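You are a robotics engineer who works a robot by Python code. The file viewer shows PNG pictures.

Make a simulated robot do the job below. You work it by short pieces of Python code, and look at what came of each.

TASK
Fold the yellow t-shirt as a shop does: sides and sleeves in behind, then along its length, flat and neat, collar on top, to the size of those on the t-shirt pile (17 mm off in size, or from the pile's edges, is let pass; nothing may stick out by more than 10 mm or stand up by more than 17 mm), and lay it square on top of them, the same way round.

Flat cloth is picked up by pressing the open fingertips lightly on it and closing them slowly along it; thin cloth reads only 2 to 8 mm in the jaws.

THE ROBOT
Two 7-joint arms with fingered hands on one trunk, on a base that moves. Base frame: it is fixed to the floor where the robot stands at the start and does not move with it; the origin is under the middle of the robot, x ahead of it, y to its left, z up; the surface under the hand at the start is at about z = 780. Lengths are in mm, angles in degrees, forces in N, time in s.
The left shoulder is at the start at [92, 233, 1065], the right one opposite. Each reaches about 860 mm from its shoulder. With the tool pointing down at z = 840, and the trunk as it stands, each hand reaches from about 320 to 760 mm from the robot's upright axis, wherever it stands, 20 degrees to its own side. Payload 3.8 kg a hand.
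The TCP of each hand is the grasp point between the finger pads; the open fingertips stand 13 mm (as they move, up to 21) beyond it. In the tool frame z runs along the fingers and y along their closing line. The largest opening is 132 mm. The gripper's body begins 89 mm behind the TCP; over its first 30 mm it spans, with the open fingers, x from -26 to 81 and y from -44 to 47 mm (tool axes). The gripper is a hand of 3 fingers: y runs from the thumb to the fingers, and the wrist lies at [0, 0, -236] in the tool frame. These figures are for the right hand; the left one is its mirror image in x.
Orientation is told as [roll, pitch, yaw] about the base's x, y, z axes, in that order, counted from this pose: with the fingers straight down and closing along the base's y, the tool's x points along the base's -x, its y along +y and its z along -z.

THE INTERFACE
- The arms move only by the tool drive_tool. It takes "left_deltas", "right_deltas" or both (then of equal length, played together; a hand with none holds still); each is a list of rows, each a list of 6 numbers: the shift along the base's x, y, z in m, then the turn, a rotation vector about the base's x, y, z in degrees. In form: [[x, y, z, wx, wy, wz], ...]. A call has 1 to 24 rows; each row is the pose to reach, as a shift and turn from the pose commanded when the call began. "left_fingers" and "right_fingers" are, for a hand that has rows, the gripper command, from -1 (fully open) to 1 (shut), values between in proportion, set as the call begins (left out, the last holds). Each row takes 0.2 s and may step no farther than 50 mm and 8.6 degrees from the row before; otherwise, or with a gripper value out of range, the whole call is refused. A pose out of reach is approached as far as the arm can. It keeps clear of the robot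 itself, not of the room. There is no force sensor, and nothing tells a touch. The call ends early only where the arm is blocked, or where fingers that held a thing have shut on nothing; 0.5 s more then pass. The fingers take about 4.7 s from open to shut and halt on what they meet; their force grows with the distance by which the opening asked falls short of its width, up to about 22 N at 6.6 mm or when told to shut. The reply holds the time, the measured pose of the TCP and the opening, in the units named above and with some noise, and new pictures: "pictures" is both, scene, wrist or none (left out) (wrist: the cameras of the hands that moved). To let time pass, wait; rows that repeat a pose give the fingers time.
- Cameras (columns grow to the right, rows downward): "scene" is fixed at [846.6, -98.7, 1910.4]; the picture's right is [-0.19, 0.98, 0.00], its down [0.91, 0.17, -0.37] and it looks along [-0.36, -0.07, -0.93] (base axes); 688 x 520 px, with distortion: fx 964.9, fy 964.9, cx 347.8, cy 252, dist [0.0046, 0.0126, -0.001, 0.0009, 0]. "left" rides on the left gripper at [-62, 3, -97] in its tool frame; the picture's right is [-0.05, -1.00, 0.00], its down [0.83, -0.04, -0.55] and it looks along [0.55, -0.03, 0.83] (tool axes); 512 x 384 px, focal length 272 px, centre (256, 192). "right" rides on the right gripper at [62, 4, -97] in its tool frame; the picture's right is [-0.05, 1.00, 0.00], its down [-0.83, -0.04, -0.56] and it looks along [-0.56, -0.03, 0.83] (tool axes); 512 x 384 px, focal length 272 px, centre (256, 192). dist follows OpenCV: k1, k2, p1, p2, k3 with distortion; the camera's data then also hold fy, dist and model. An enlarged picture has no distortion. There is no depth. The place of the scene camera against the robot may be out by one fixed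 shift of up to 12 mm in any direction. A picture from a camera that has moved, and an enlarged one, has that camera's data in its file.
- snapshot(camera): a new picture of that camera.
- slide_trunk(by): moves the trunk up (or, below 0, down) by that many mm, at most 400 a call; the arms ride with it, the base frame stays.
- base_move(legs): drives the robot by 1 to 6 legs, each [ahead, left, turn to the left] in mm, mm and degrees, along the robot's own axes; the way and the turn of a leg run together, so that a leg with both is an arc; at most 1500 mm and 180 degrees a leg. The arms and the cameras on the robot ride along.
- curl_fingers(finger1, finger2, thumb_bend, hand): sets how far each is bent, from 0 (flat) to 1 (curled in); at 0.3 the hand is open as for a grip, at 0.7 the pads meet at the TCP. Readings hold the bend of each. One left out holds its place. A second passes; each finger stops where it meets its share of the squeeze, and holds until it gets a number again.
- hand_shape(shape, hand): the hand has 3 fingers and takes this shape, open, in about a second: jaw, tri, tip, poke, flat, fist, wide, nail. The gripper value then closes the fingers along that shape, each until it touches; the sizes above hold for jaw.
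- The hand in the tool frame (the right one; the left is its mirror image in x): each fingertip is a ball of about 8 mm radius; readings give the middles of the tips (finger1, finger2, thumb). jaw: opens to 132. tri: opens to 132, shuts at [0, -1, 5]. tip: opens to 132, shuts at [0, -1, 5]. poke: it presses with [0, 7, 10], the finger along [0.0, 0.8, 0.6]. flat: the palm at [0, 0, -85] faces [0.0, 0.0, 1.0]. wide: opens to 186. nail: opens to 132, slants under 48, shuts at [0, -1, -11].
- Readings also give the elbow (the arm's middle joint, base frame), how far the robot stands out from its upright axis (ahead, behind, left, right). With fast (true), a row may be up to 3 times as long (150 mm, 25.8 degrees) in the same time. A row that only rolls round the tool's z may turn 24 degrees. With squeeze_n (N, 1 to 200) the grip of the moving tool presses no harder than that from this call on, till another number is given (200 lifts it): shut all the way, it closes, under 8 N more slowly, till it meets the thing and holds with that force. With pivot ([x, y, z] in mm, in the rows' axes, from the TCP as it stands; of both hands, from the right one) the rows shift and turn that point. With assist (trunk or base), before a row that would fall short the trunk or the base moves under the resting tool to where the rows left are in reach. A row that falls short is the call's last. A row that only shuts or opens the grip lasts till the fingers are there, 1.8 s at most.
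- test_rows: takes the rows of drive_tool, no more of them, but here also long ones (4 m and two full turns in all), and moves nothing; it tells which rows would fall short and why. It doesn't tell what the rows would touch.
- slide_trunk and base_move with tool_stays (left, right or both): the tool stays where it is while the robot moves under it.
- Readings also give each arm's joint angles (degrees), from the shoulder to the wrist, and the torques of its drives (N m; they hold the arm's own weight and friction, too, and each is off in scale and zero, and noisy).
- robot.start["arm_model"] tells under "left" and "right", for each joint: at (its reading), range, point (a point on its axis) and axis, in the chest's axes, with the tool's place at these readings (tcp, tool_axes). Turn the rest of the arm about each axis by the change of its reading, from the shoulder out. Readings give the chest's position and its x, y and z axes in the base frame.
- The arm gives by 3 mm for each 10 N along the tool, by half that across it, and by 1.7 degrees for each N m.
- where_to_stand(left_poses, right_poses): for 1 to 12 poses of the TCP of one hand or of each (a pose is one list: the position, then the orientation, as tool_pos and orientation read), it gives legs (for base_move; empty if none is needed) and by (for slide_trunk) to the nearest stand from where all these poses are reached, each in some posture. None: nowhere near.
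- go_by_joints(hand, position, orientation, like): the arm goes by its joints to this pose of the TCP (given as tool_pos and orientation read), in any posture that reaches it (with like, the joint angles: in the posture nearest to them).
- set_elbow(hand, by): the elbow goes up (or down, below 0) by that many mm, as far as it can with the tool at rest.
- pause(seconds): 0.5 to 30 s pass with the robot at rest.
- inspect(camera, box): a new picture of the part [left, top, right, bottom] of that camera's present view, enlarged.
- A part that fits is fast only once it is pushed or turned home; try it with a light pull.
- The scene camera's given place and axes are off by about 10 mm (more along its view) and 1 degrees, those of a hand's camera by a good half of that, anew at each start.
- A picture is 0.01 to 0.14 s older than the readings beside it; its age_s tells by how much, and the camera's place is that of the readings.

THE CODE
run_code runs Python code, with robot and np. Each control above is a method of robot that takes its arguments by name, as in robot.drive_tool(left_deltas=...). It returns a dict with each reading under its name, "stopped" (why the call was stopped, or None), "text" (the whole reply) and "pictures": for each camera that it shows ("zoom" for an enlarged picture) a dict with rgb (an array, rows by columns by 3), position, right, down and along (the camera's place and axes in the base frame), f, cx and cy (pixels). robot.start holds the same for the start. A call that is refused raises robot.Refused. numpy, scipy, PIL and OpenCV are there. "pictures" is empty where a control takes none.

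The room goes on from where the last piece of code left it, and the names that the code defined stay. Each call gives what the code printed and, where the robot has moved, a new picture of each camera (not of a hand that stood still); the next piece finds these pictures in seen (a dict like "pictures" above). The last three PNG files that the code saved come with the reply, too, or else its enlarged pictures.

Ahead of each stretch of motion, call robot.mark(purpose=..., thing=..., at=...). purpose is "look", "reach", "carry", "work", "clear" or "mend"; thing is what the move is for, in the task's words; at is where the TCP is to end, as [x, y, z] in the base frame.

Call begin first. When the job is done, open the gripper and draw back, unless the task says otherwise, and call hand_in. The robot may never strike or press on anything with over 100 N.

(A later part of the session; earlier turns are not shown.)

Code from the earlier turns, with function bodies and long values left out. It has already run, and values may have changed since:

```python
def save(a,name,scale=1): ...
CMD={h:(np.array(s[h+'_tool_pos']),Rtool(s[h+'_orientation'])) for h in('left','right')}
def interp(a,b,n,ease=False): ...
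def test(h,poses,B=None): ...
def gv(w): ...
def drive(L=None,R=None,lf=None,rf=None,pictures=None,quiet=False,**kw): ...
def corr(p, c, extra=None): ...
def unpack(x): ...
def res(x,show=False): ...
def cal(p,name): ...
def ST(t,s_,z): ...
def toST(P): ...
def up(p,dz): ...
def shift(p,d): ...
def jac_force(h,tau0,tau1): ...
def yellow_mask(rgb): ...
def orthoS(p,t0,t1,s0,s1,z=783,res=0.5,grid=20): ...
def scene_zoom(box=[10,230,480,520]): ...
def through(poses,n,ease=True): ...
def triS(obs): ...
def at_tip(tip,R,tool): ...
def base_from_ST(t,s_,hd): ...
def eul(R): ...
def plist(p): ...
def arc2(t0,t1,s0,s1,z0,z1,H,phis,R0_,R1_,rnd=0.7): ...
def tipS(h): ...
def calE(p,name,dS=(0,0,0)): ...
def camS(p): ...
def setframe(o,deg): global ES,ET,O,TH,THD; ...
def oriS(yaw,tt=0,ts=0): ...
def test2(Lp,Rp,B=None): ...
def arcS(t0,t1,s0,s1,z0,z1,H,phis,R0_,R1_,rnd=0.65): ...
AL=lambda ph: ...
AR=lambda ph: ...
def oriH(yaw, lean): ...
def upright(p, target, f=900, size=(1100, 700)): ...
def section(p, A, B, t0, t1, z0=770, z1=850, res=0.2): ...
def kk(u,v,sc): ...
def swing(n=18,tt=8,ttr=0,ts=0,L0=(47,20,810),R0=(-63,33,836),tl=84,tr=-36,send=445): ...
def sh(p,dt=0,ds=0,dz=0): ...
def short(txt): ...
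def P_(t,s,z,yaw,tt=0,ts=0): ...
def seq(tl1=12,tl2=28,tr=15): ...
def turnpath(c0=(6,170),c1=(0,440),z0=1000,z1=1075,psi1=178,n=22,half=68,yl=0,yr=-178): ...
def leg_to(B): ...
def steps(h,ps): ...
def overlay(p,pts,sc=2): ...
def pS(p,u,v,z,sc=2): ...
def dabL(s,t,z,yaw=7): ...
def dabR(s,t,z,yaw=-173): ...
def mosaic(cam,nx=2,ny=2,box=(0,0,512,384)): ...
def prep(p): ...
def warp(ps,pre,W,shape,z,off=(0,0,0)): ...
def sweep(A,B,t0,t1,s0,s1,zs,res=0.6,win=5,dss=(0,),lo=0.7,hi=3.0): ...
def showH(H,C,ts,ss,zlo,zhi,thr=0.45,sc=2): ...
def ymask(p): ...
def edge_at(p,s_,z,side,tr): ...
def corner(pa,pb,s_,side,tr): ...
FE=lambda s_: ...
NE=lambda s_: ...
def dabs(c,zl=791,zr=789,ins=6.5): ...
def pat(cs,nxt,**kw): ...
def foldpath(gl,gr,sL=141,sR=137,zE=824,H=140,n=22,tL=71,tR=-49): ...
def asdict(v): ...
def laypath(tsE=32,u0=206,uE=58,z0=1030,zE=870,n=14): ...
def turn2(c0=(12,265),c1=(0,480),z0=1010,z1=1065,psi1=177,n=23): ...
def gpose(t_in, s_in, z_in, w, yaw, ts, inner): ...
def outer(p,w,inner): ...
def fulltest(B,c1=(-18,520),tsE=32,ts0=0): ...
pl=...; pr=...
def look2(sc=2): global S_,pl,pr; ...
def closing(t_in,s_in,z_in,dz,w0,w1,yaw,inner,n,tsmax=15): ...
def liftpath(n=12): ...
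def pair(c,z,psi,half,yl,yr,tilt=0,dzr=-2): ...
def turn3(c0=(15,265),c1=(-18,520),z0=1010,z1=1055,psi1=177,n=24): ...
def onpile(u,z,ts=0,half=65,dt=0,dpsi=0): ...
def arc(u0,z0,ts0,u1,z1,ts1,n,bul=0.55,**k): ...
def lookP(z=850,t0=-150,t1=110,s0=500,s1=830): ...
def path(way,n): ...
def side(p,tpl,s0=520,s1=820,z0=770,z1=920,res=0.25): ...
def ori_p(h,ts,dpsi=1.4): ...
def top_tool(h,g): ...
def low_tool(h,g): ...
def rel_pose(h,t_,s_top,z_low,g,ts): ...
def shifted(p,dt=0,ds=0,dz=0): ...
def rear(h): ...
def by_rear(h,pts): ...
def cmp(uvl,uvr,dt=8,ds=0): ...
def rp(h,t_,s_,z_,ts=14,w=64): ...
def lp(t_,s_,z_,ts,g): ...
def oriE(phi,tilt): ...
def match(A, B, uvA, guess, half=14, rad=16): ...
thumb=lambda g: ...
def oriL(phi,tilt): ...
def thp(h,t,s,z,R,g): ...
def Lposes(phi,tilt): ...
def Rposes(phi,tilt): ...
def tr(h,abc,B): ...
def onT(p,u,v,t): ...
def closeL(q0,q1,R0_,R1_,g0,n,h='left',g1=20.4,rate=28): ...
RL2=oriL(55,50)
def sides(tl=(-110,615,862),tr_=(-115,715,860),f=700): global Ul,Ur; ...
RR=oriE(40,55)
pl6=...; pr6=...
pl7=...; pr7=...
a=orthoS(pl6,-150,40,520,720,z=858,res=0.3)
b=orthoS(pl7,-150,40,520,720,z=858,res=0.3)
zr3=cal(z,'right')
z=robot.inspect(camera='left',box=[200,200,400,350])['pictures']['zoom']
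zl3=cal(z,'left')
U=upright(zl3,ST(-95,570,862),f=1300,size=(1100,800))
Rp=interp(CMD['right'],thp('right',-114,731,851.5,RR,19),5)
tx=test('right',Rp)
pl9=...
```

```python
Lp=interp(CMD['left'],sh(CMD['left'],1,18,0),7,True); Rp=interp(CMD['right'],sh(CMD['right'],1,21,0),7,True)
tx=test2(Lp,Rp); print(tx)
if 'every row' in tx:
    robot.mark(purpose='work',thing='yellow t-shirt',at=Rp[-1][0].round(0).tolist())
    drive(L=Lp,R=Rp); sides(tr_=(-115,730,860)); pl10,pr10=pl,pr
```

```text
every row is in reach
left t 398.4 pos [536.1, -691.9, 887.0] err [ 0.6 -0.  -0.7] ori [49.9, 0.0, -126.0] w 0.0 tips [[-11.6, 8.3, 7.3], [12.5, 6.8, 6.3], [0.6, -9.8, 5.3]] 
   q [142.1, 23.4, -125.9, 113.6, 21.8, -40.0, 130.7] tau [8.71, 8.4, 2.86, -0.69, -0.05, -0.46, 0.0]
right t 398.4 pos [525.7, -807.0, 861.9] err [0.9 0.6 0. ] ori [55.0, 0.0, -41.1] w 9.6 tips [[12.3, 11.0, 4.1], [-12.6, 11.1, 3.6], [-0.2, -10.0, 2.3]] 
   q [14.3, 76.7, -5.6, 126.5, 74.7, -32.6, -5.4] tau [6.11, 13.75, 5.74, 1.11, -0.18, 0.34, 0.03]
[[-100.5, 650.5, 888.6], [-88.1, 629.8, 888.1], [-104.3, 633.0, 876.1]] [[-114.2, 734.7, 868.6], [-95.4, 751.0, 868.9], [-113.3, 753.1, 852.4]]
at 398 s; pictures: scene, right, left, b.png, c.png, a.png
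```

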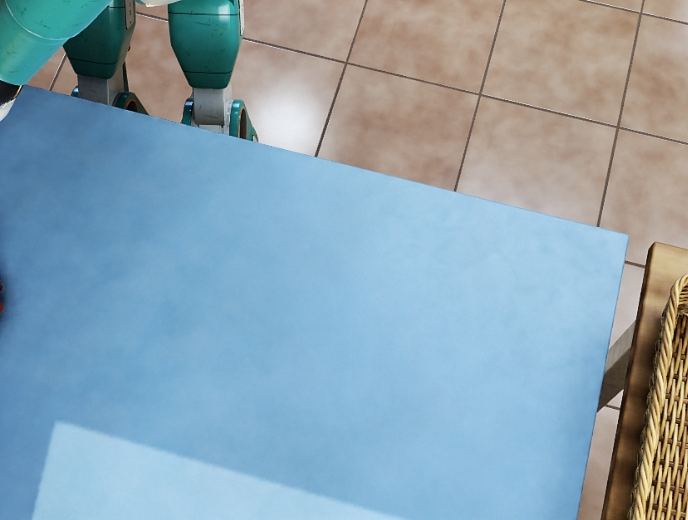

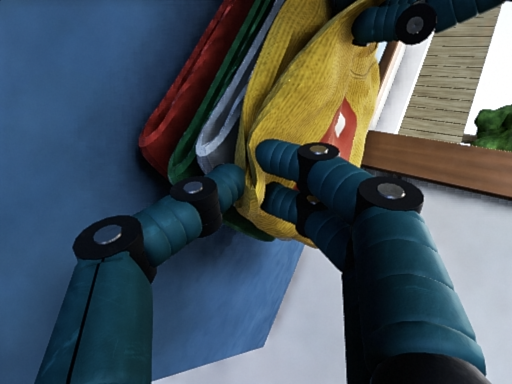

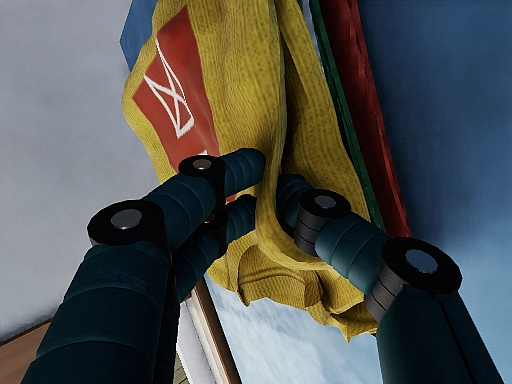

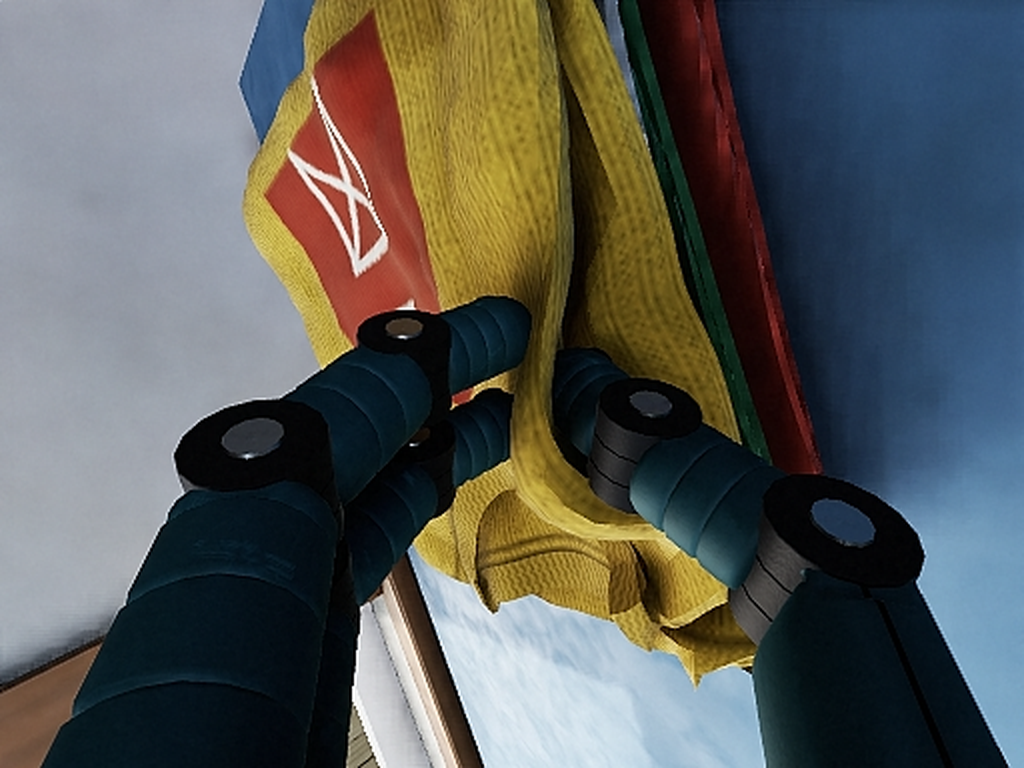

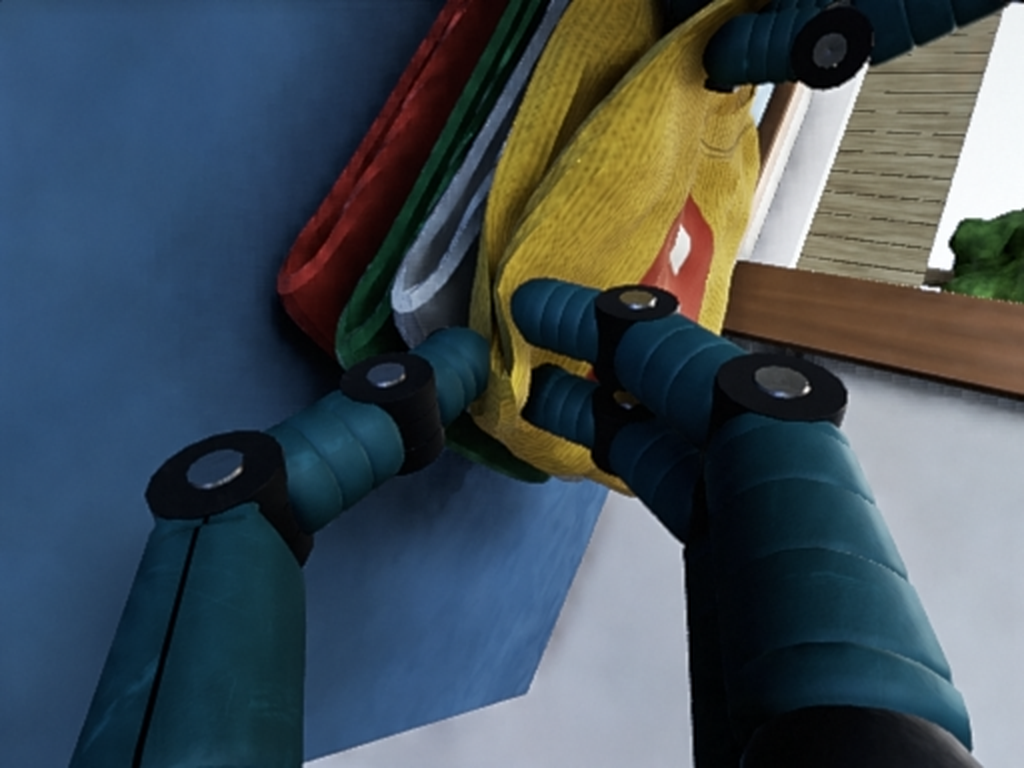

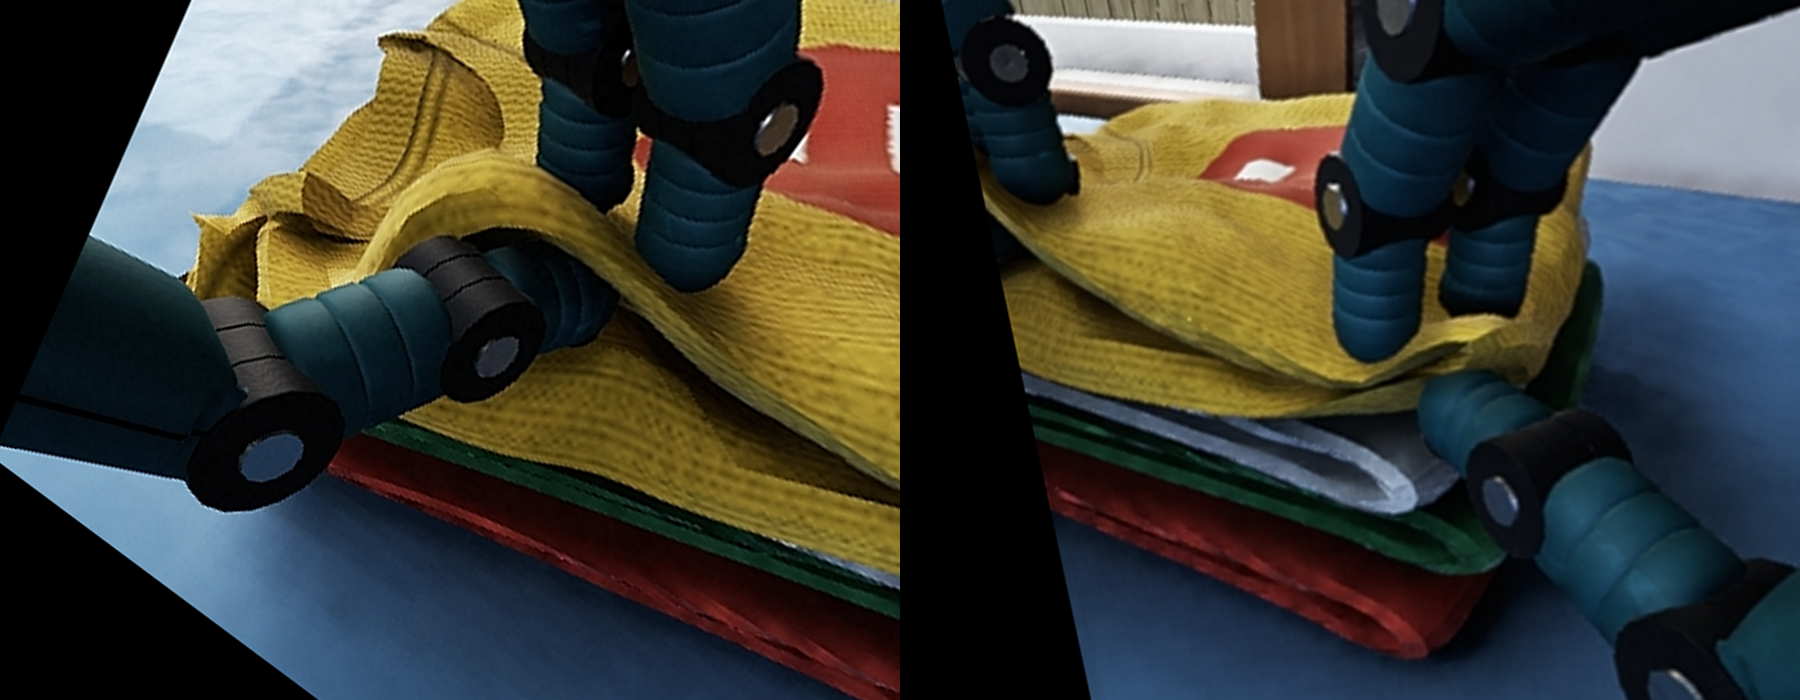

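```python
print([pS(pl,u,v,z).tolist() for (u,v),z in zip([(697,686),(640,648),(493,613)],(870,866,866))])
a=orthoS(pl9,-150,60,520,760,z=852,res=0.33); b=orthoS(pl10,-150,60,520,760,z=852,res=0.33); save(np.hstack([a,b]),'a.png')
z=robot.inspect(camera='left',box=[200,200,400,350])['pictures']['zoom']; zl3=cal(z,'left')
U=upright(zl3,ST(-95,580,862),f=1300,size=(1100,800)); save(U['rgb'],'c.png')
```

```text
[[-102.0, 554.3, 870.0], [-80.4, 554.8, 866.0], [4.8, 543.0, 866.0]]
at 398 s; pictures: a.png, c.png
```

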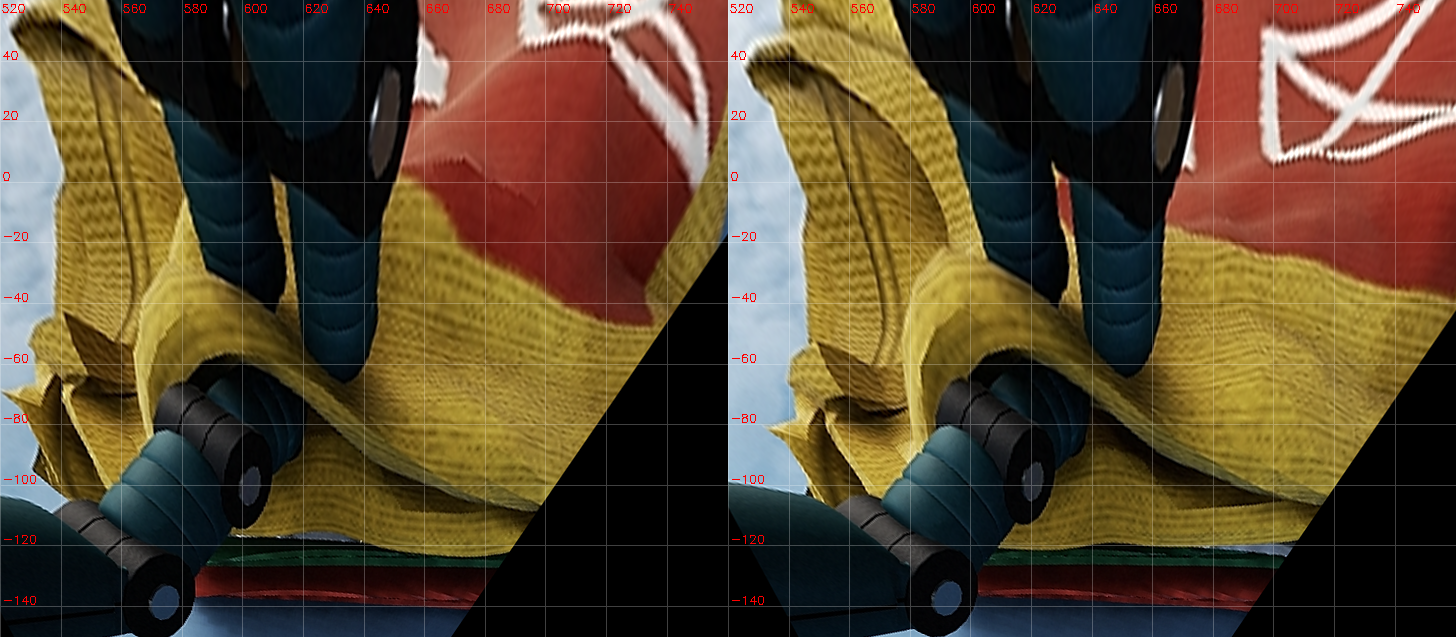

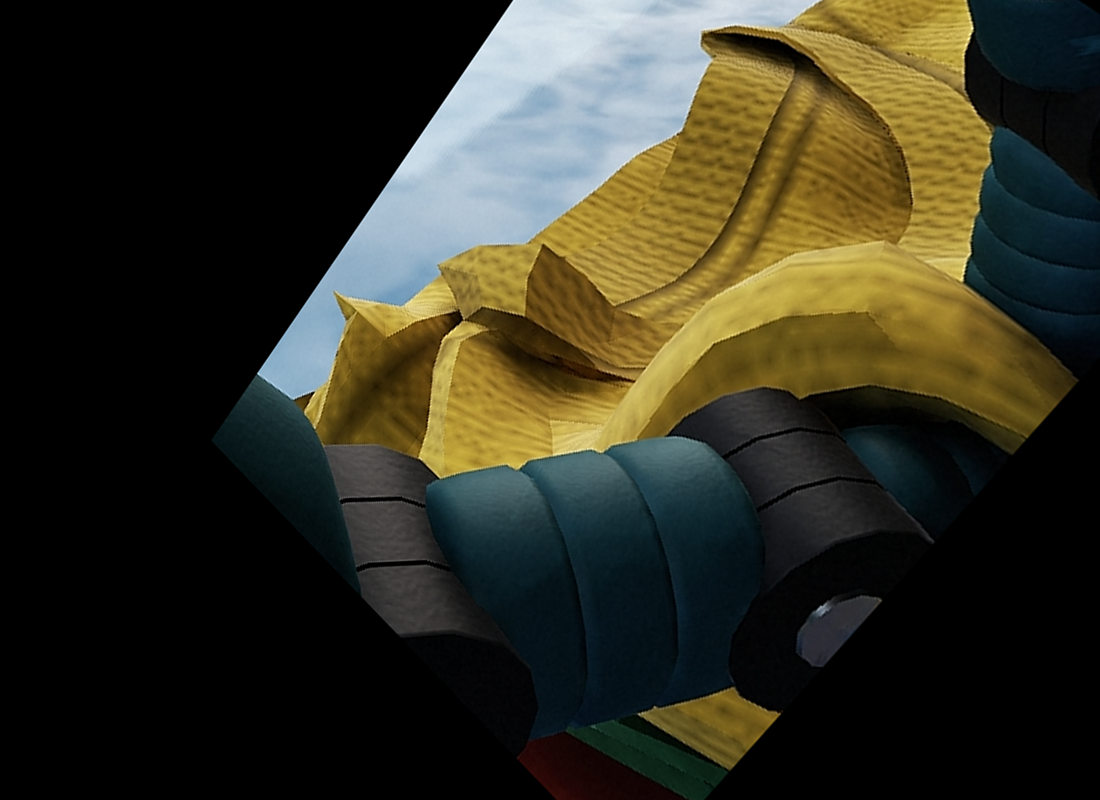

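```python
Lp=[CMD['left']]*2+interp(CMD['left'],sh(CMD['left'],1,-15,0),7,True); Rp=[sh(CMD['right'],0.5,-1,1)]*9
tx=test2(Lp,Rp); print(tx)
if 'every row' in tx:
    robot.mark(purpose='work',thing='yellow t-shirt',at=Lp[-1][0].round(0).tolist())
    drive(L=Lp,R=Rp,rf=gv(15)); sides(tr_=(-115,730,860)); pl11,pr11=pl,pr
```

```text
every row is in reach
left t 400.5 pos [538.1, -676.4, 887.6] err [ 1.3  0.5 -0.1] ori [49.9, 0.0, -126.0] w 0.0 tips [[-11.6, 8.3, 7.3], [12.5, 6.8, 6.3], [0.6, -9.8, 5.3]] 
   q [141.8, 25.6, -127.0, 115.2, 19.5, -39.8, 131.4] tau [9.18, 7.77, 3.17, 0.27, -0.32, -0.23, -0.09]
right t 400.5 pos [526.0, -806.4, 862.5] err [ 0.6  0.2 -0.4] ori [55.0, 0.0, -41.1] w 15.3 tips [[12.2, 16.2, 5.1], [-12.1, 16.4, 4.6], [-0.3, -16.9, 3.8]] 
   q [14.6, 76.6, -5.9, 126.4, 74.5, -32.8, -5.3] tau [6.56, 13.97, 5.36, 2.23, 0.05, 0.8, 0.0]
[[-98.8, 635.0, 889.2], [-86.4, 614.3, 888.7], [-102.6, 617.5, 876.7]] [[-111.4, 731.3, 872.8], [-93.0, 747.1, 873.3], [-114.7, 754.7, 846.5]]
at 401 s; pictures: scene, right, left, b.png, c.png, a.png
```

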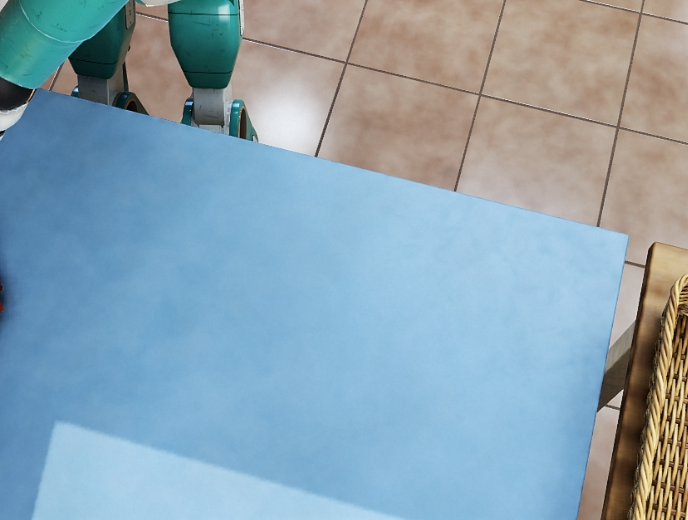

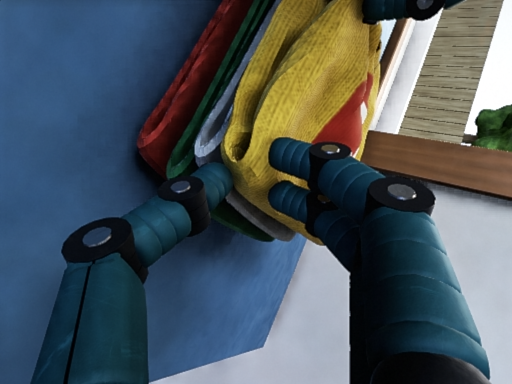

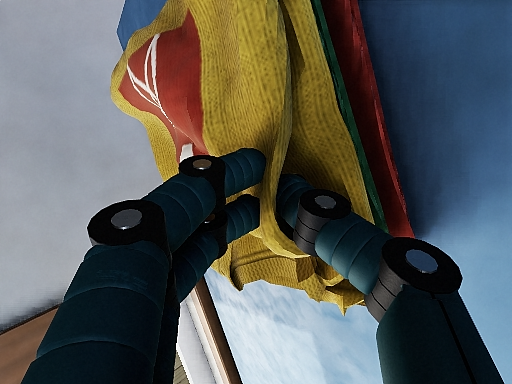

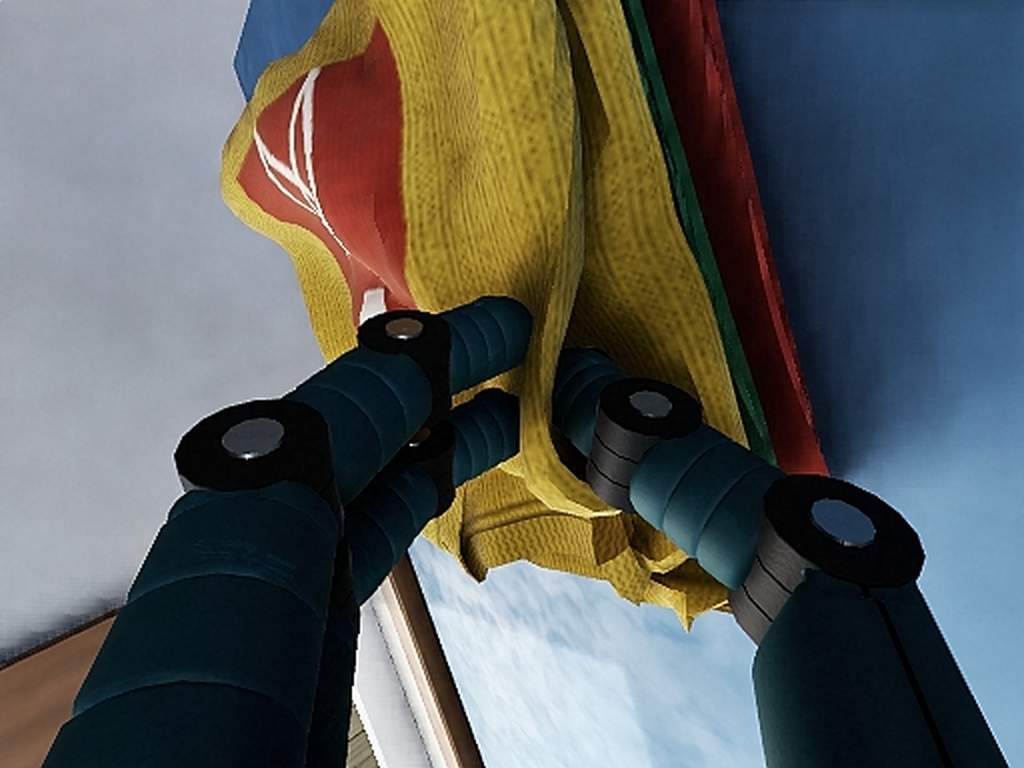

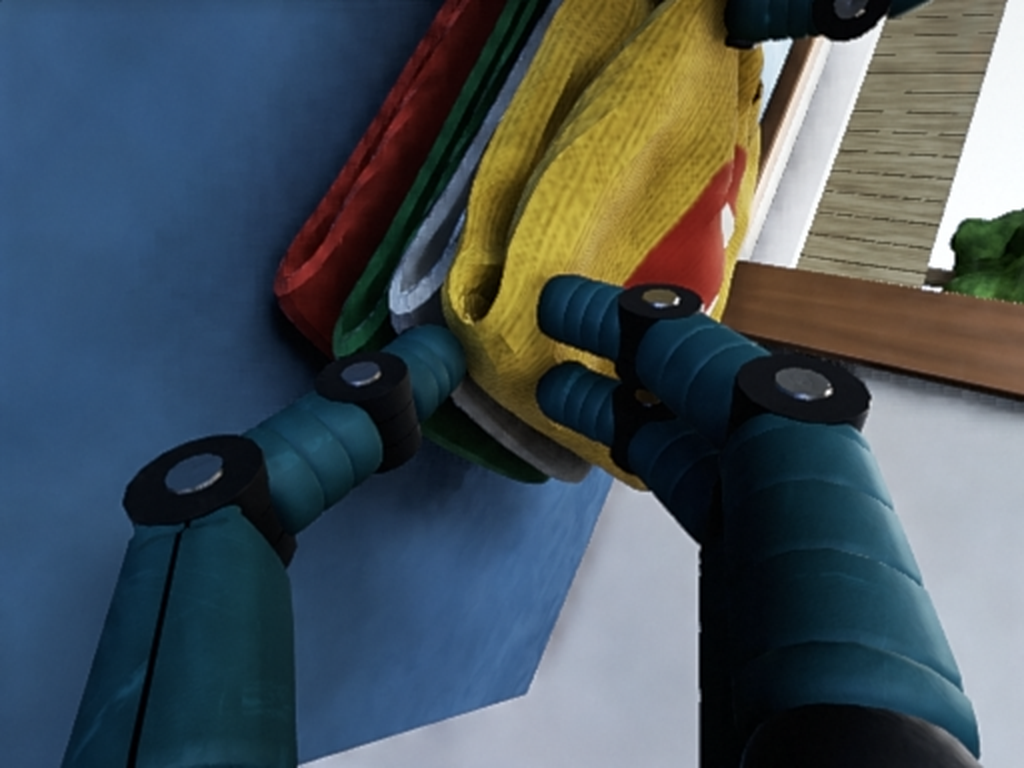

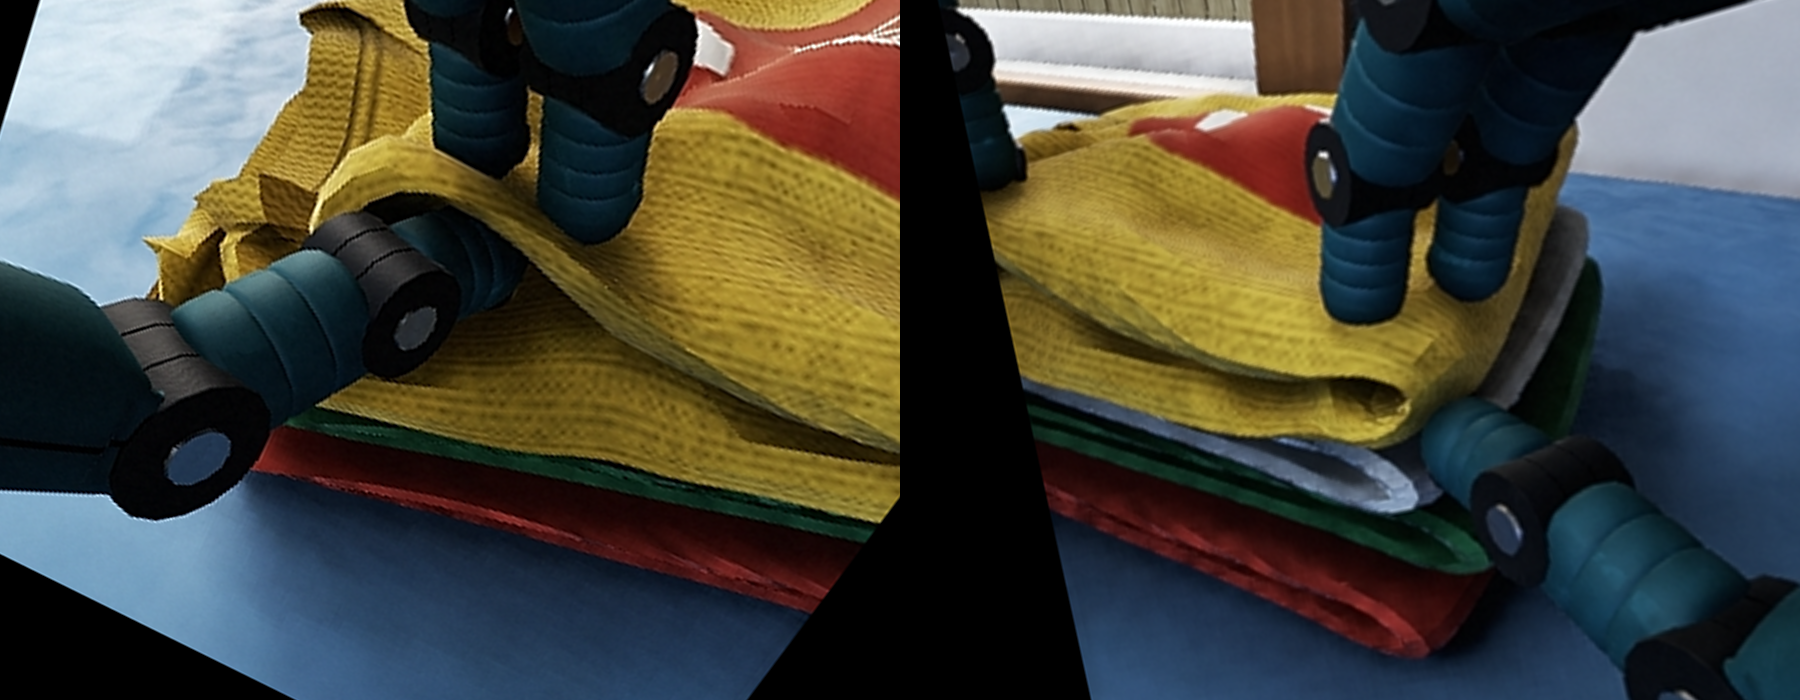

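```python
print([pS(pl,u,v,z).tolist() for (u,v),z in zip([(688,633),(622,597),(479,584)],(870,866,866))])
print('corner',[pS(pr,u,v,z).tolist() for u,v,z in [(465,325,853),(445,290,846),(490,310,862),(500,395,853),(600,470,860)]])
z=robot.inspect(camera='left',box=[220,200,420,350])['pictures']['zoom']; zl3=cal(z,'left')
U=upright(zl3,ST(-95,585,865),f=1200,size=(1100,800)); save(U['rgb'],'c.png')
def fgp(h,t,s,z,R,g): return at_tip(ST(t,s,z),R,[0,g/2,4.8])
RR2=oriE(30,25)
Rp=through([CMD['right'],fgp('right',-102,733,877,oriE(35,42),33),fgp('right',-101,728,872,RR2,33),fgp('right',-101,728,861,RR2,33)],9)
print(steps('right',Rp),short(test('right',Rp)))
for p in Rp: 
    a=p[0]+p[1]@[0,-17,3.8]; b=p[0]+p[1]@[0,16.3,4.8]; print(np.r_[toST(a),a[2]].round(0),np.r_[toST(b),b[2]].round(0))
```

```text
[[-102.5, 553.1, 870.0], [-77.8, 554.2, 866.0], [11.0, 539.1, 866.0]]
corner [[-118.8, 743.3, 853.0], [-121.8, 737.5, 846.0], [-125.1, 740.5, 862.0], [-92.0, 751.6, 853.0], [-11.8, 754.1, 860.0]]
(np.float64(10.35009173268179), np.float64(4.98736282184437)) every row is in reach
right fingertips at the last pose, as now bent (base frame): [[527.0, -779.0, 860.0], [547.0, -791.0, 860.0], [521.0, -811.0, 847.0]]
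[-116.  755.  849.] [-103.  738.  875.]
[-116.  754.  851.] [-103.  737.  876.]
[-116.  754.  854.] [-102.  735.  877.]
[-117.  754.  855.] [-102.  733.  877.]
[-117.  754.  856.] [-102.  731.  875.]
[-116.  754.  857.] [-101.  730.  874.]
[-116.  754.  858.] [-101.  729.  873.]
[-116.  755.  858.] [-101.  728.  871.]
[-116.  755.  848.] [-101.  728.  861.]
at 404 s; pictures: scene, c.png
```

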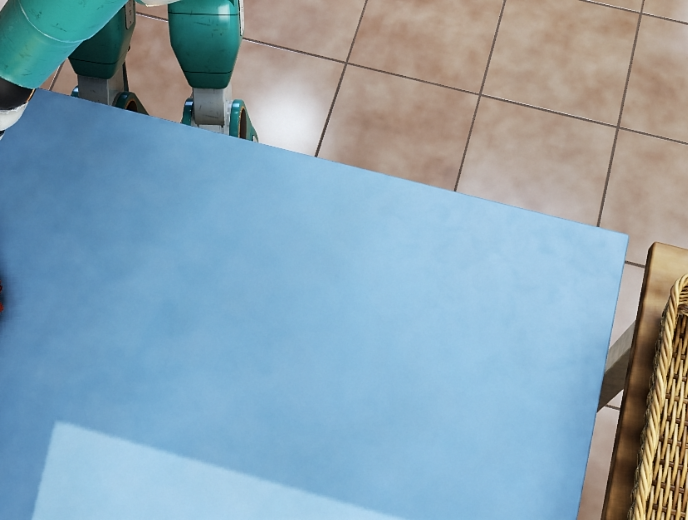

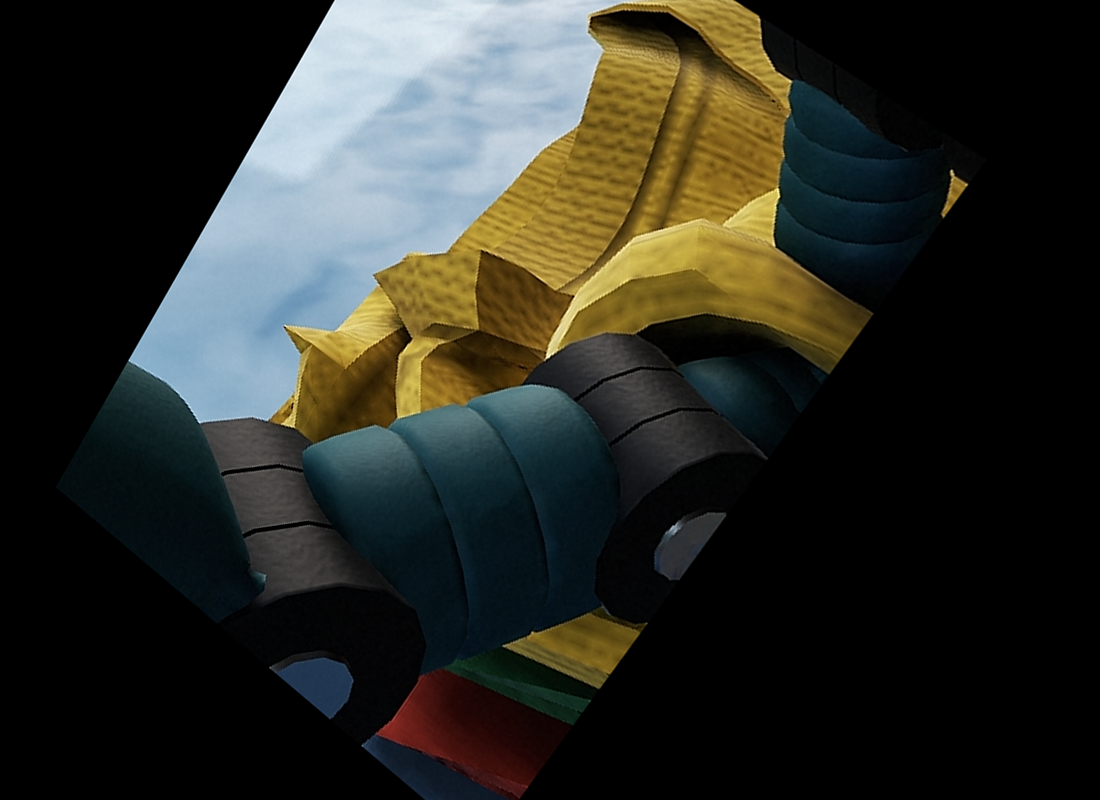

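```python
RR2=oriE(30,20)
Rp=through([CMD['right'],fgp('right',-102,733,877,oriE(35,40),38),fgp('right',-101,727,873,RR2,41)],7)+[fgp('right',-101,727,866,RR2,41),fgp('right',-101,727,861,RR2,41)]
tx=test('right',Rp); print(steps('right',Rp),short(tx))
if 'every row' in tx:
    robot.mark(purpose='work',thing='yellow t-shirt',at=Rp[-1][0].round(0).tolist())
    drive(R=Rp,rf=gv(24))
    q0=np.array([-102.6,617.5,877])
    Lp=[thp('left',*q0,RL2,g) for g in (23,28,34)]
    RL3=oriL(60,50)
    Lp+=through([thp('left',*q0,RL2,40),thp('left',-95,611,876,RL3,48),thp('left',-92,595,874,RL3,48),thp('left',-92,575,872,RL3,48)],11)
    tx=test('left',Lp); print(steps('left',Lp),short(tx))
    if 'every row' in tx:
        drive(L=Lp,lf=gv(32))
    sides(tl=(-100,580,862),tr_=(-110,690,860)); pl12,pr12=pl,pr
```

```text
(np.float64(6.999999999999886), np.float64(6.444288392376593)) every row is in reach
right fingertips at the last pose, as now bent (base frame): [[525.0, -781.0, 859.0], [545.0, -794.0, 859.0], [519.0, -814.0, 848.0]]
right t 407.2 pos [526.3, -801.4, 858.5] err [0.9 0.6 0. ] ori [20.0, -0.3, -31.2] w 23.7 tips [[12.4, 20.3, 5.3], [-12.7, 20.3, 4.8], [-0.9, -21.3, 4.4]] 
   q [55.3, 74.5, -29.5, 118.5, 81.1, -77.8, -2.3] tau [11.06, 13.05, 6.26, 0.38, -0.02, 0.28, -0.07]
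(np.float64(8.082194155538893), np.float64(1.2115627247183125)) every row is in reach
left fingertips at the last pose, as now bent (base frame): [[562.0, -654.0, 894.0], [573.0, -633.0, 894.0], [557.0, -637.0, 882.0]]
left t 410.3 pos [559.1, -638.3, 893.1] err [ 0.8  0.2 -0.2] ori [49.9, 0.0, -121.2] w 33.0 tips [[-12.3, 23.6, 5.2], [12.0, 24.3, 5.3], [0.3, -25.3, 3.1]] 
   q [141.6, 29.8, -129.0, 115.9, 20.3, -39.8, 131.1] tau [8.41, 7.82, 3.09, -0.17, -0.36, -0.3, -0.02]
[[-70.4, 601.0, 907.8], [-57.8, 580.2, 908.3], [-92.8, 573.5, 871.8]] [[-110.6, 720.3, 860.4], [-89.0, 733.1, 861.0], [-118.9, 761.1, 847.1]]
at 410 s; pictures: scene, right, left, b.png, c.png, a.png
```

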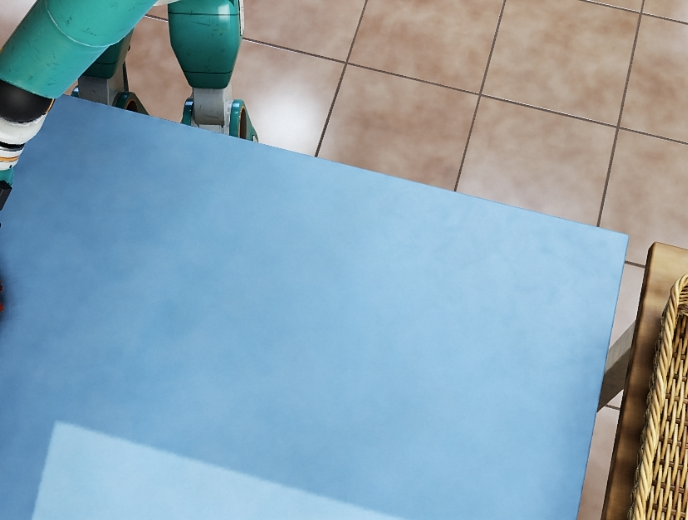

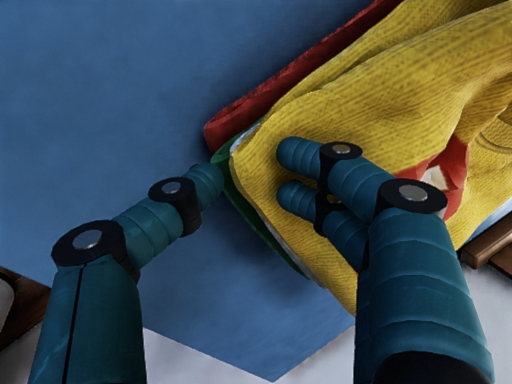

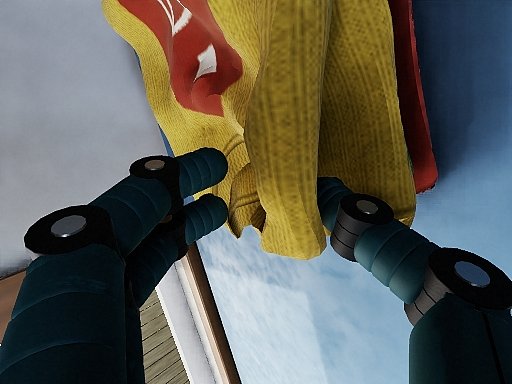

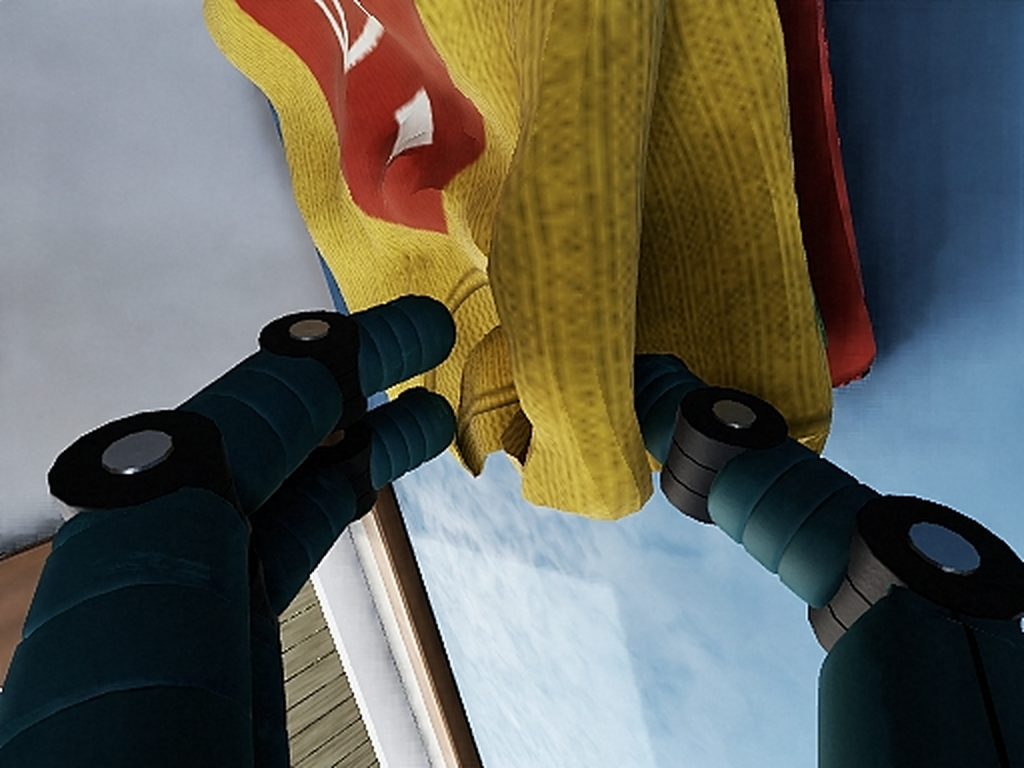

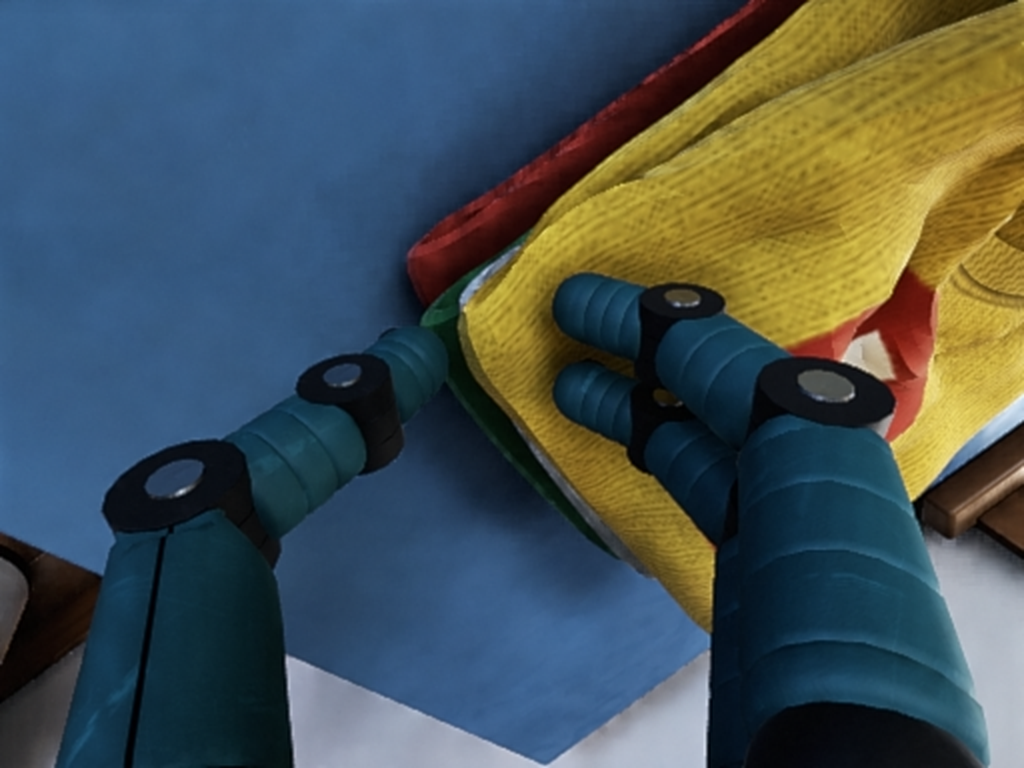

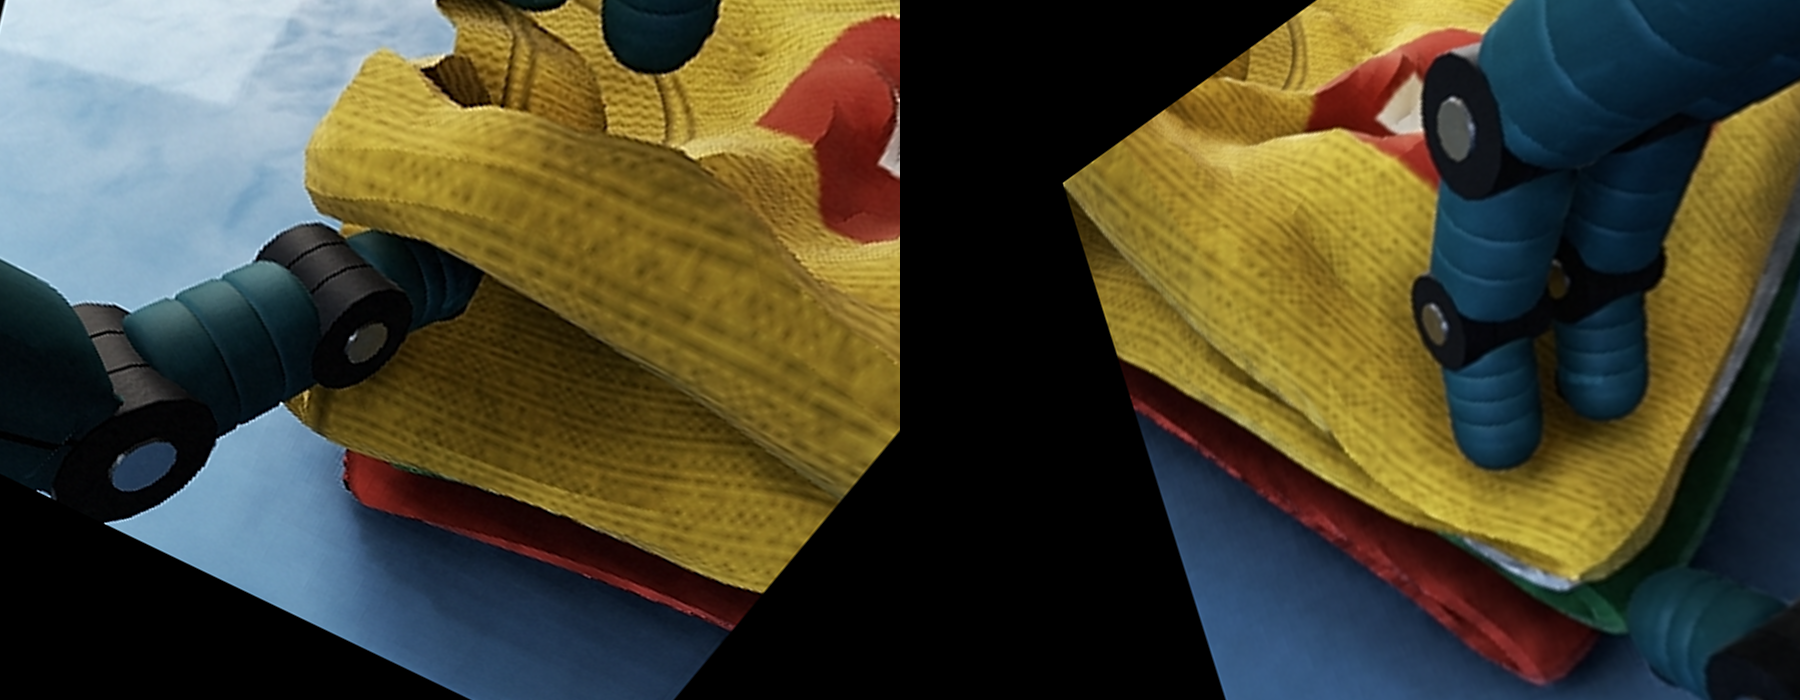

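```python
way=[thp('left',*q,RL3,48) for q in [(-96,565,869),(-100,556,863),(-103,549,857),(-105,542,855),(-109,530,857),(-118,517,872)]]
Lp=through([CMD['left']]+way,14)
tx=test('left',Lp); print(steps('left',Lp),short(tx))
if 'every row' in tx:
    robot.mark(purpose='work',thing='yellow t-shirt',at=Lp[-1][0].round(0).tolist())
    drive(L=Lp); sides(tl=(-95,575,858),tr_=(-100,680,860),f=650); pl13,pr13=pl,pr
```

```text
(np.float64(6.54370304390336), np.float64(1.3021745429660795e-15)) every row is in reach
left fingertips at the last pose, as now bent (base frame): [[545.0, -600.0, 908.0], [557.0, -579.0, 908.0], [523.0, -573.0, 871.0]]
left t 413.5 pos [533.9, -579.7, 893.0] err [ 0.5  0.3 -0.3] ori [49.8, 0.0, -121.2] w 33.3 tips [[-12.3, 23.6, 5.2], [12.0, 24.3, 5.3], [-0.4, -26.8, 4.2]] 
   q [139.6, 41.4, -129.9, 126.7, 14.3, -43.9, 127.8] tau [8.82, 5.77, 3.53, 1.03, -0.22, -0.24, -0.01]
[[-96.7, 542.9, 907.7], [-84.1, 522.2, 908.1], [-119.6, 515.9, 869.8]] [[-110.6, 720.4, 860.4], [-89.0, 733.2, 861.0], [-118.9, 761.2, 847.1]]
at 413 s; pictures: scene, left, b.png, c.png, a.png
```

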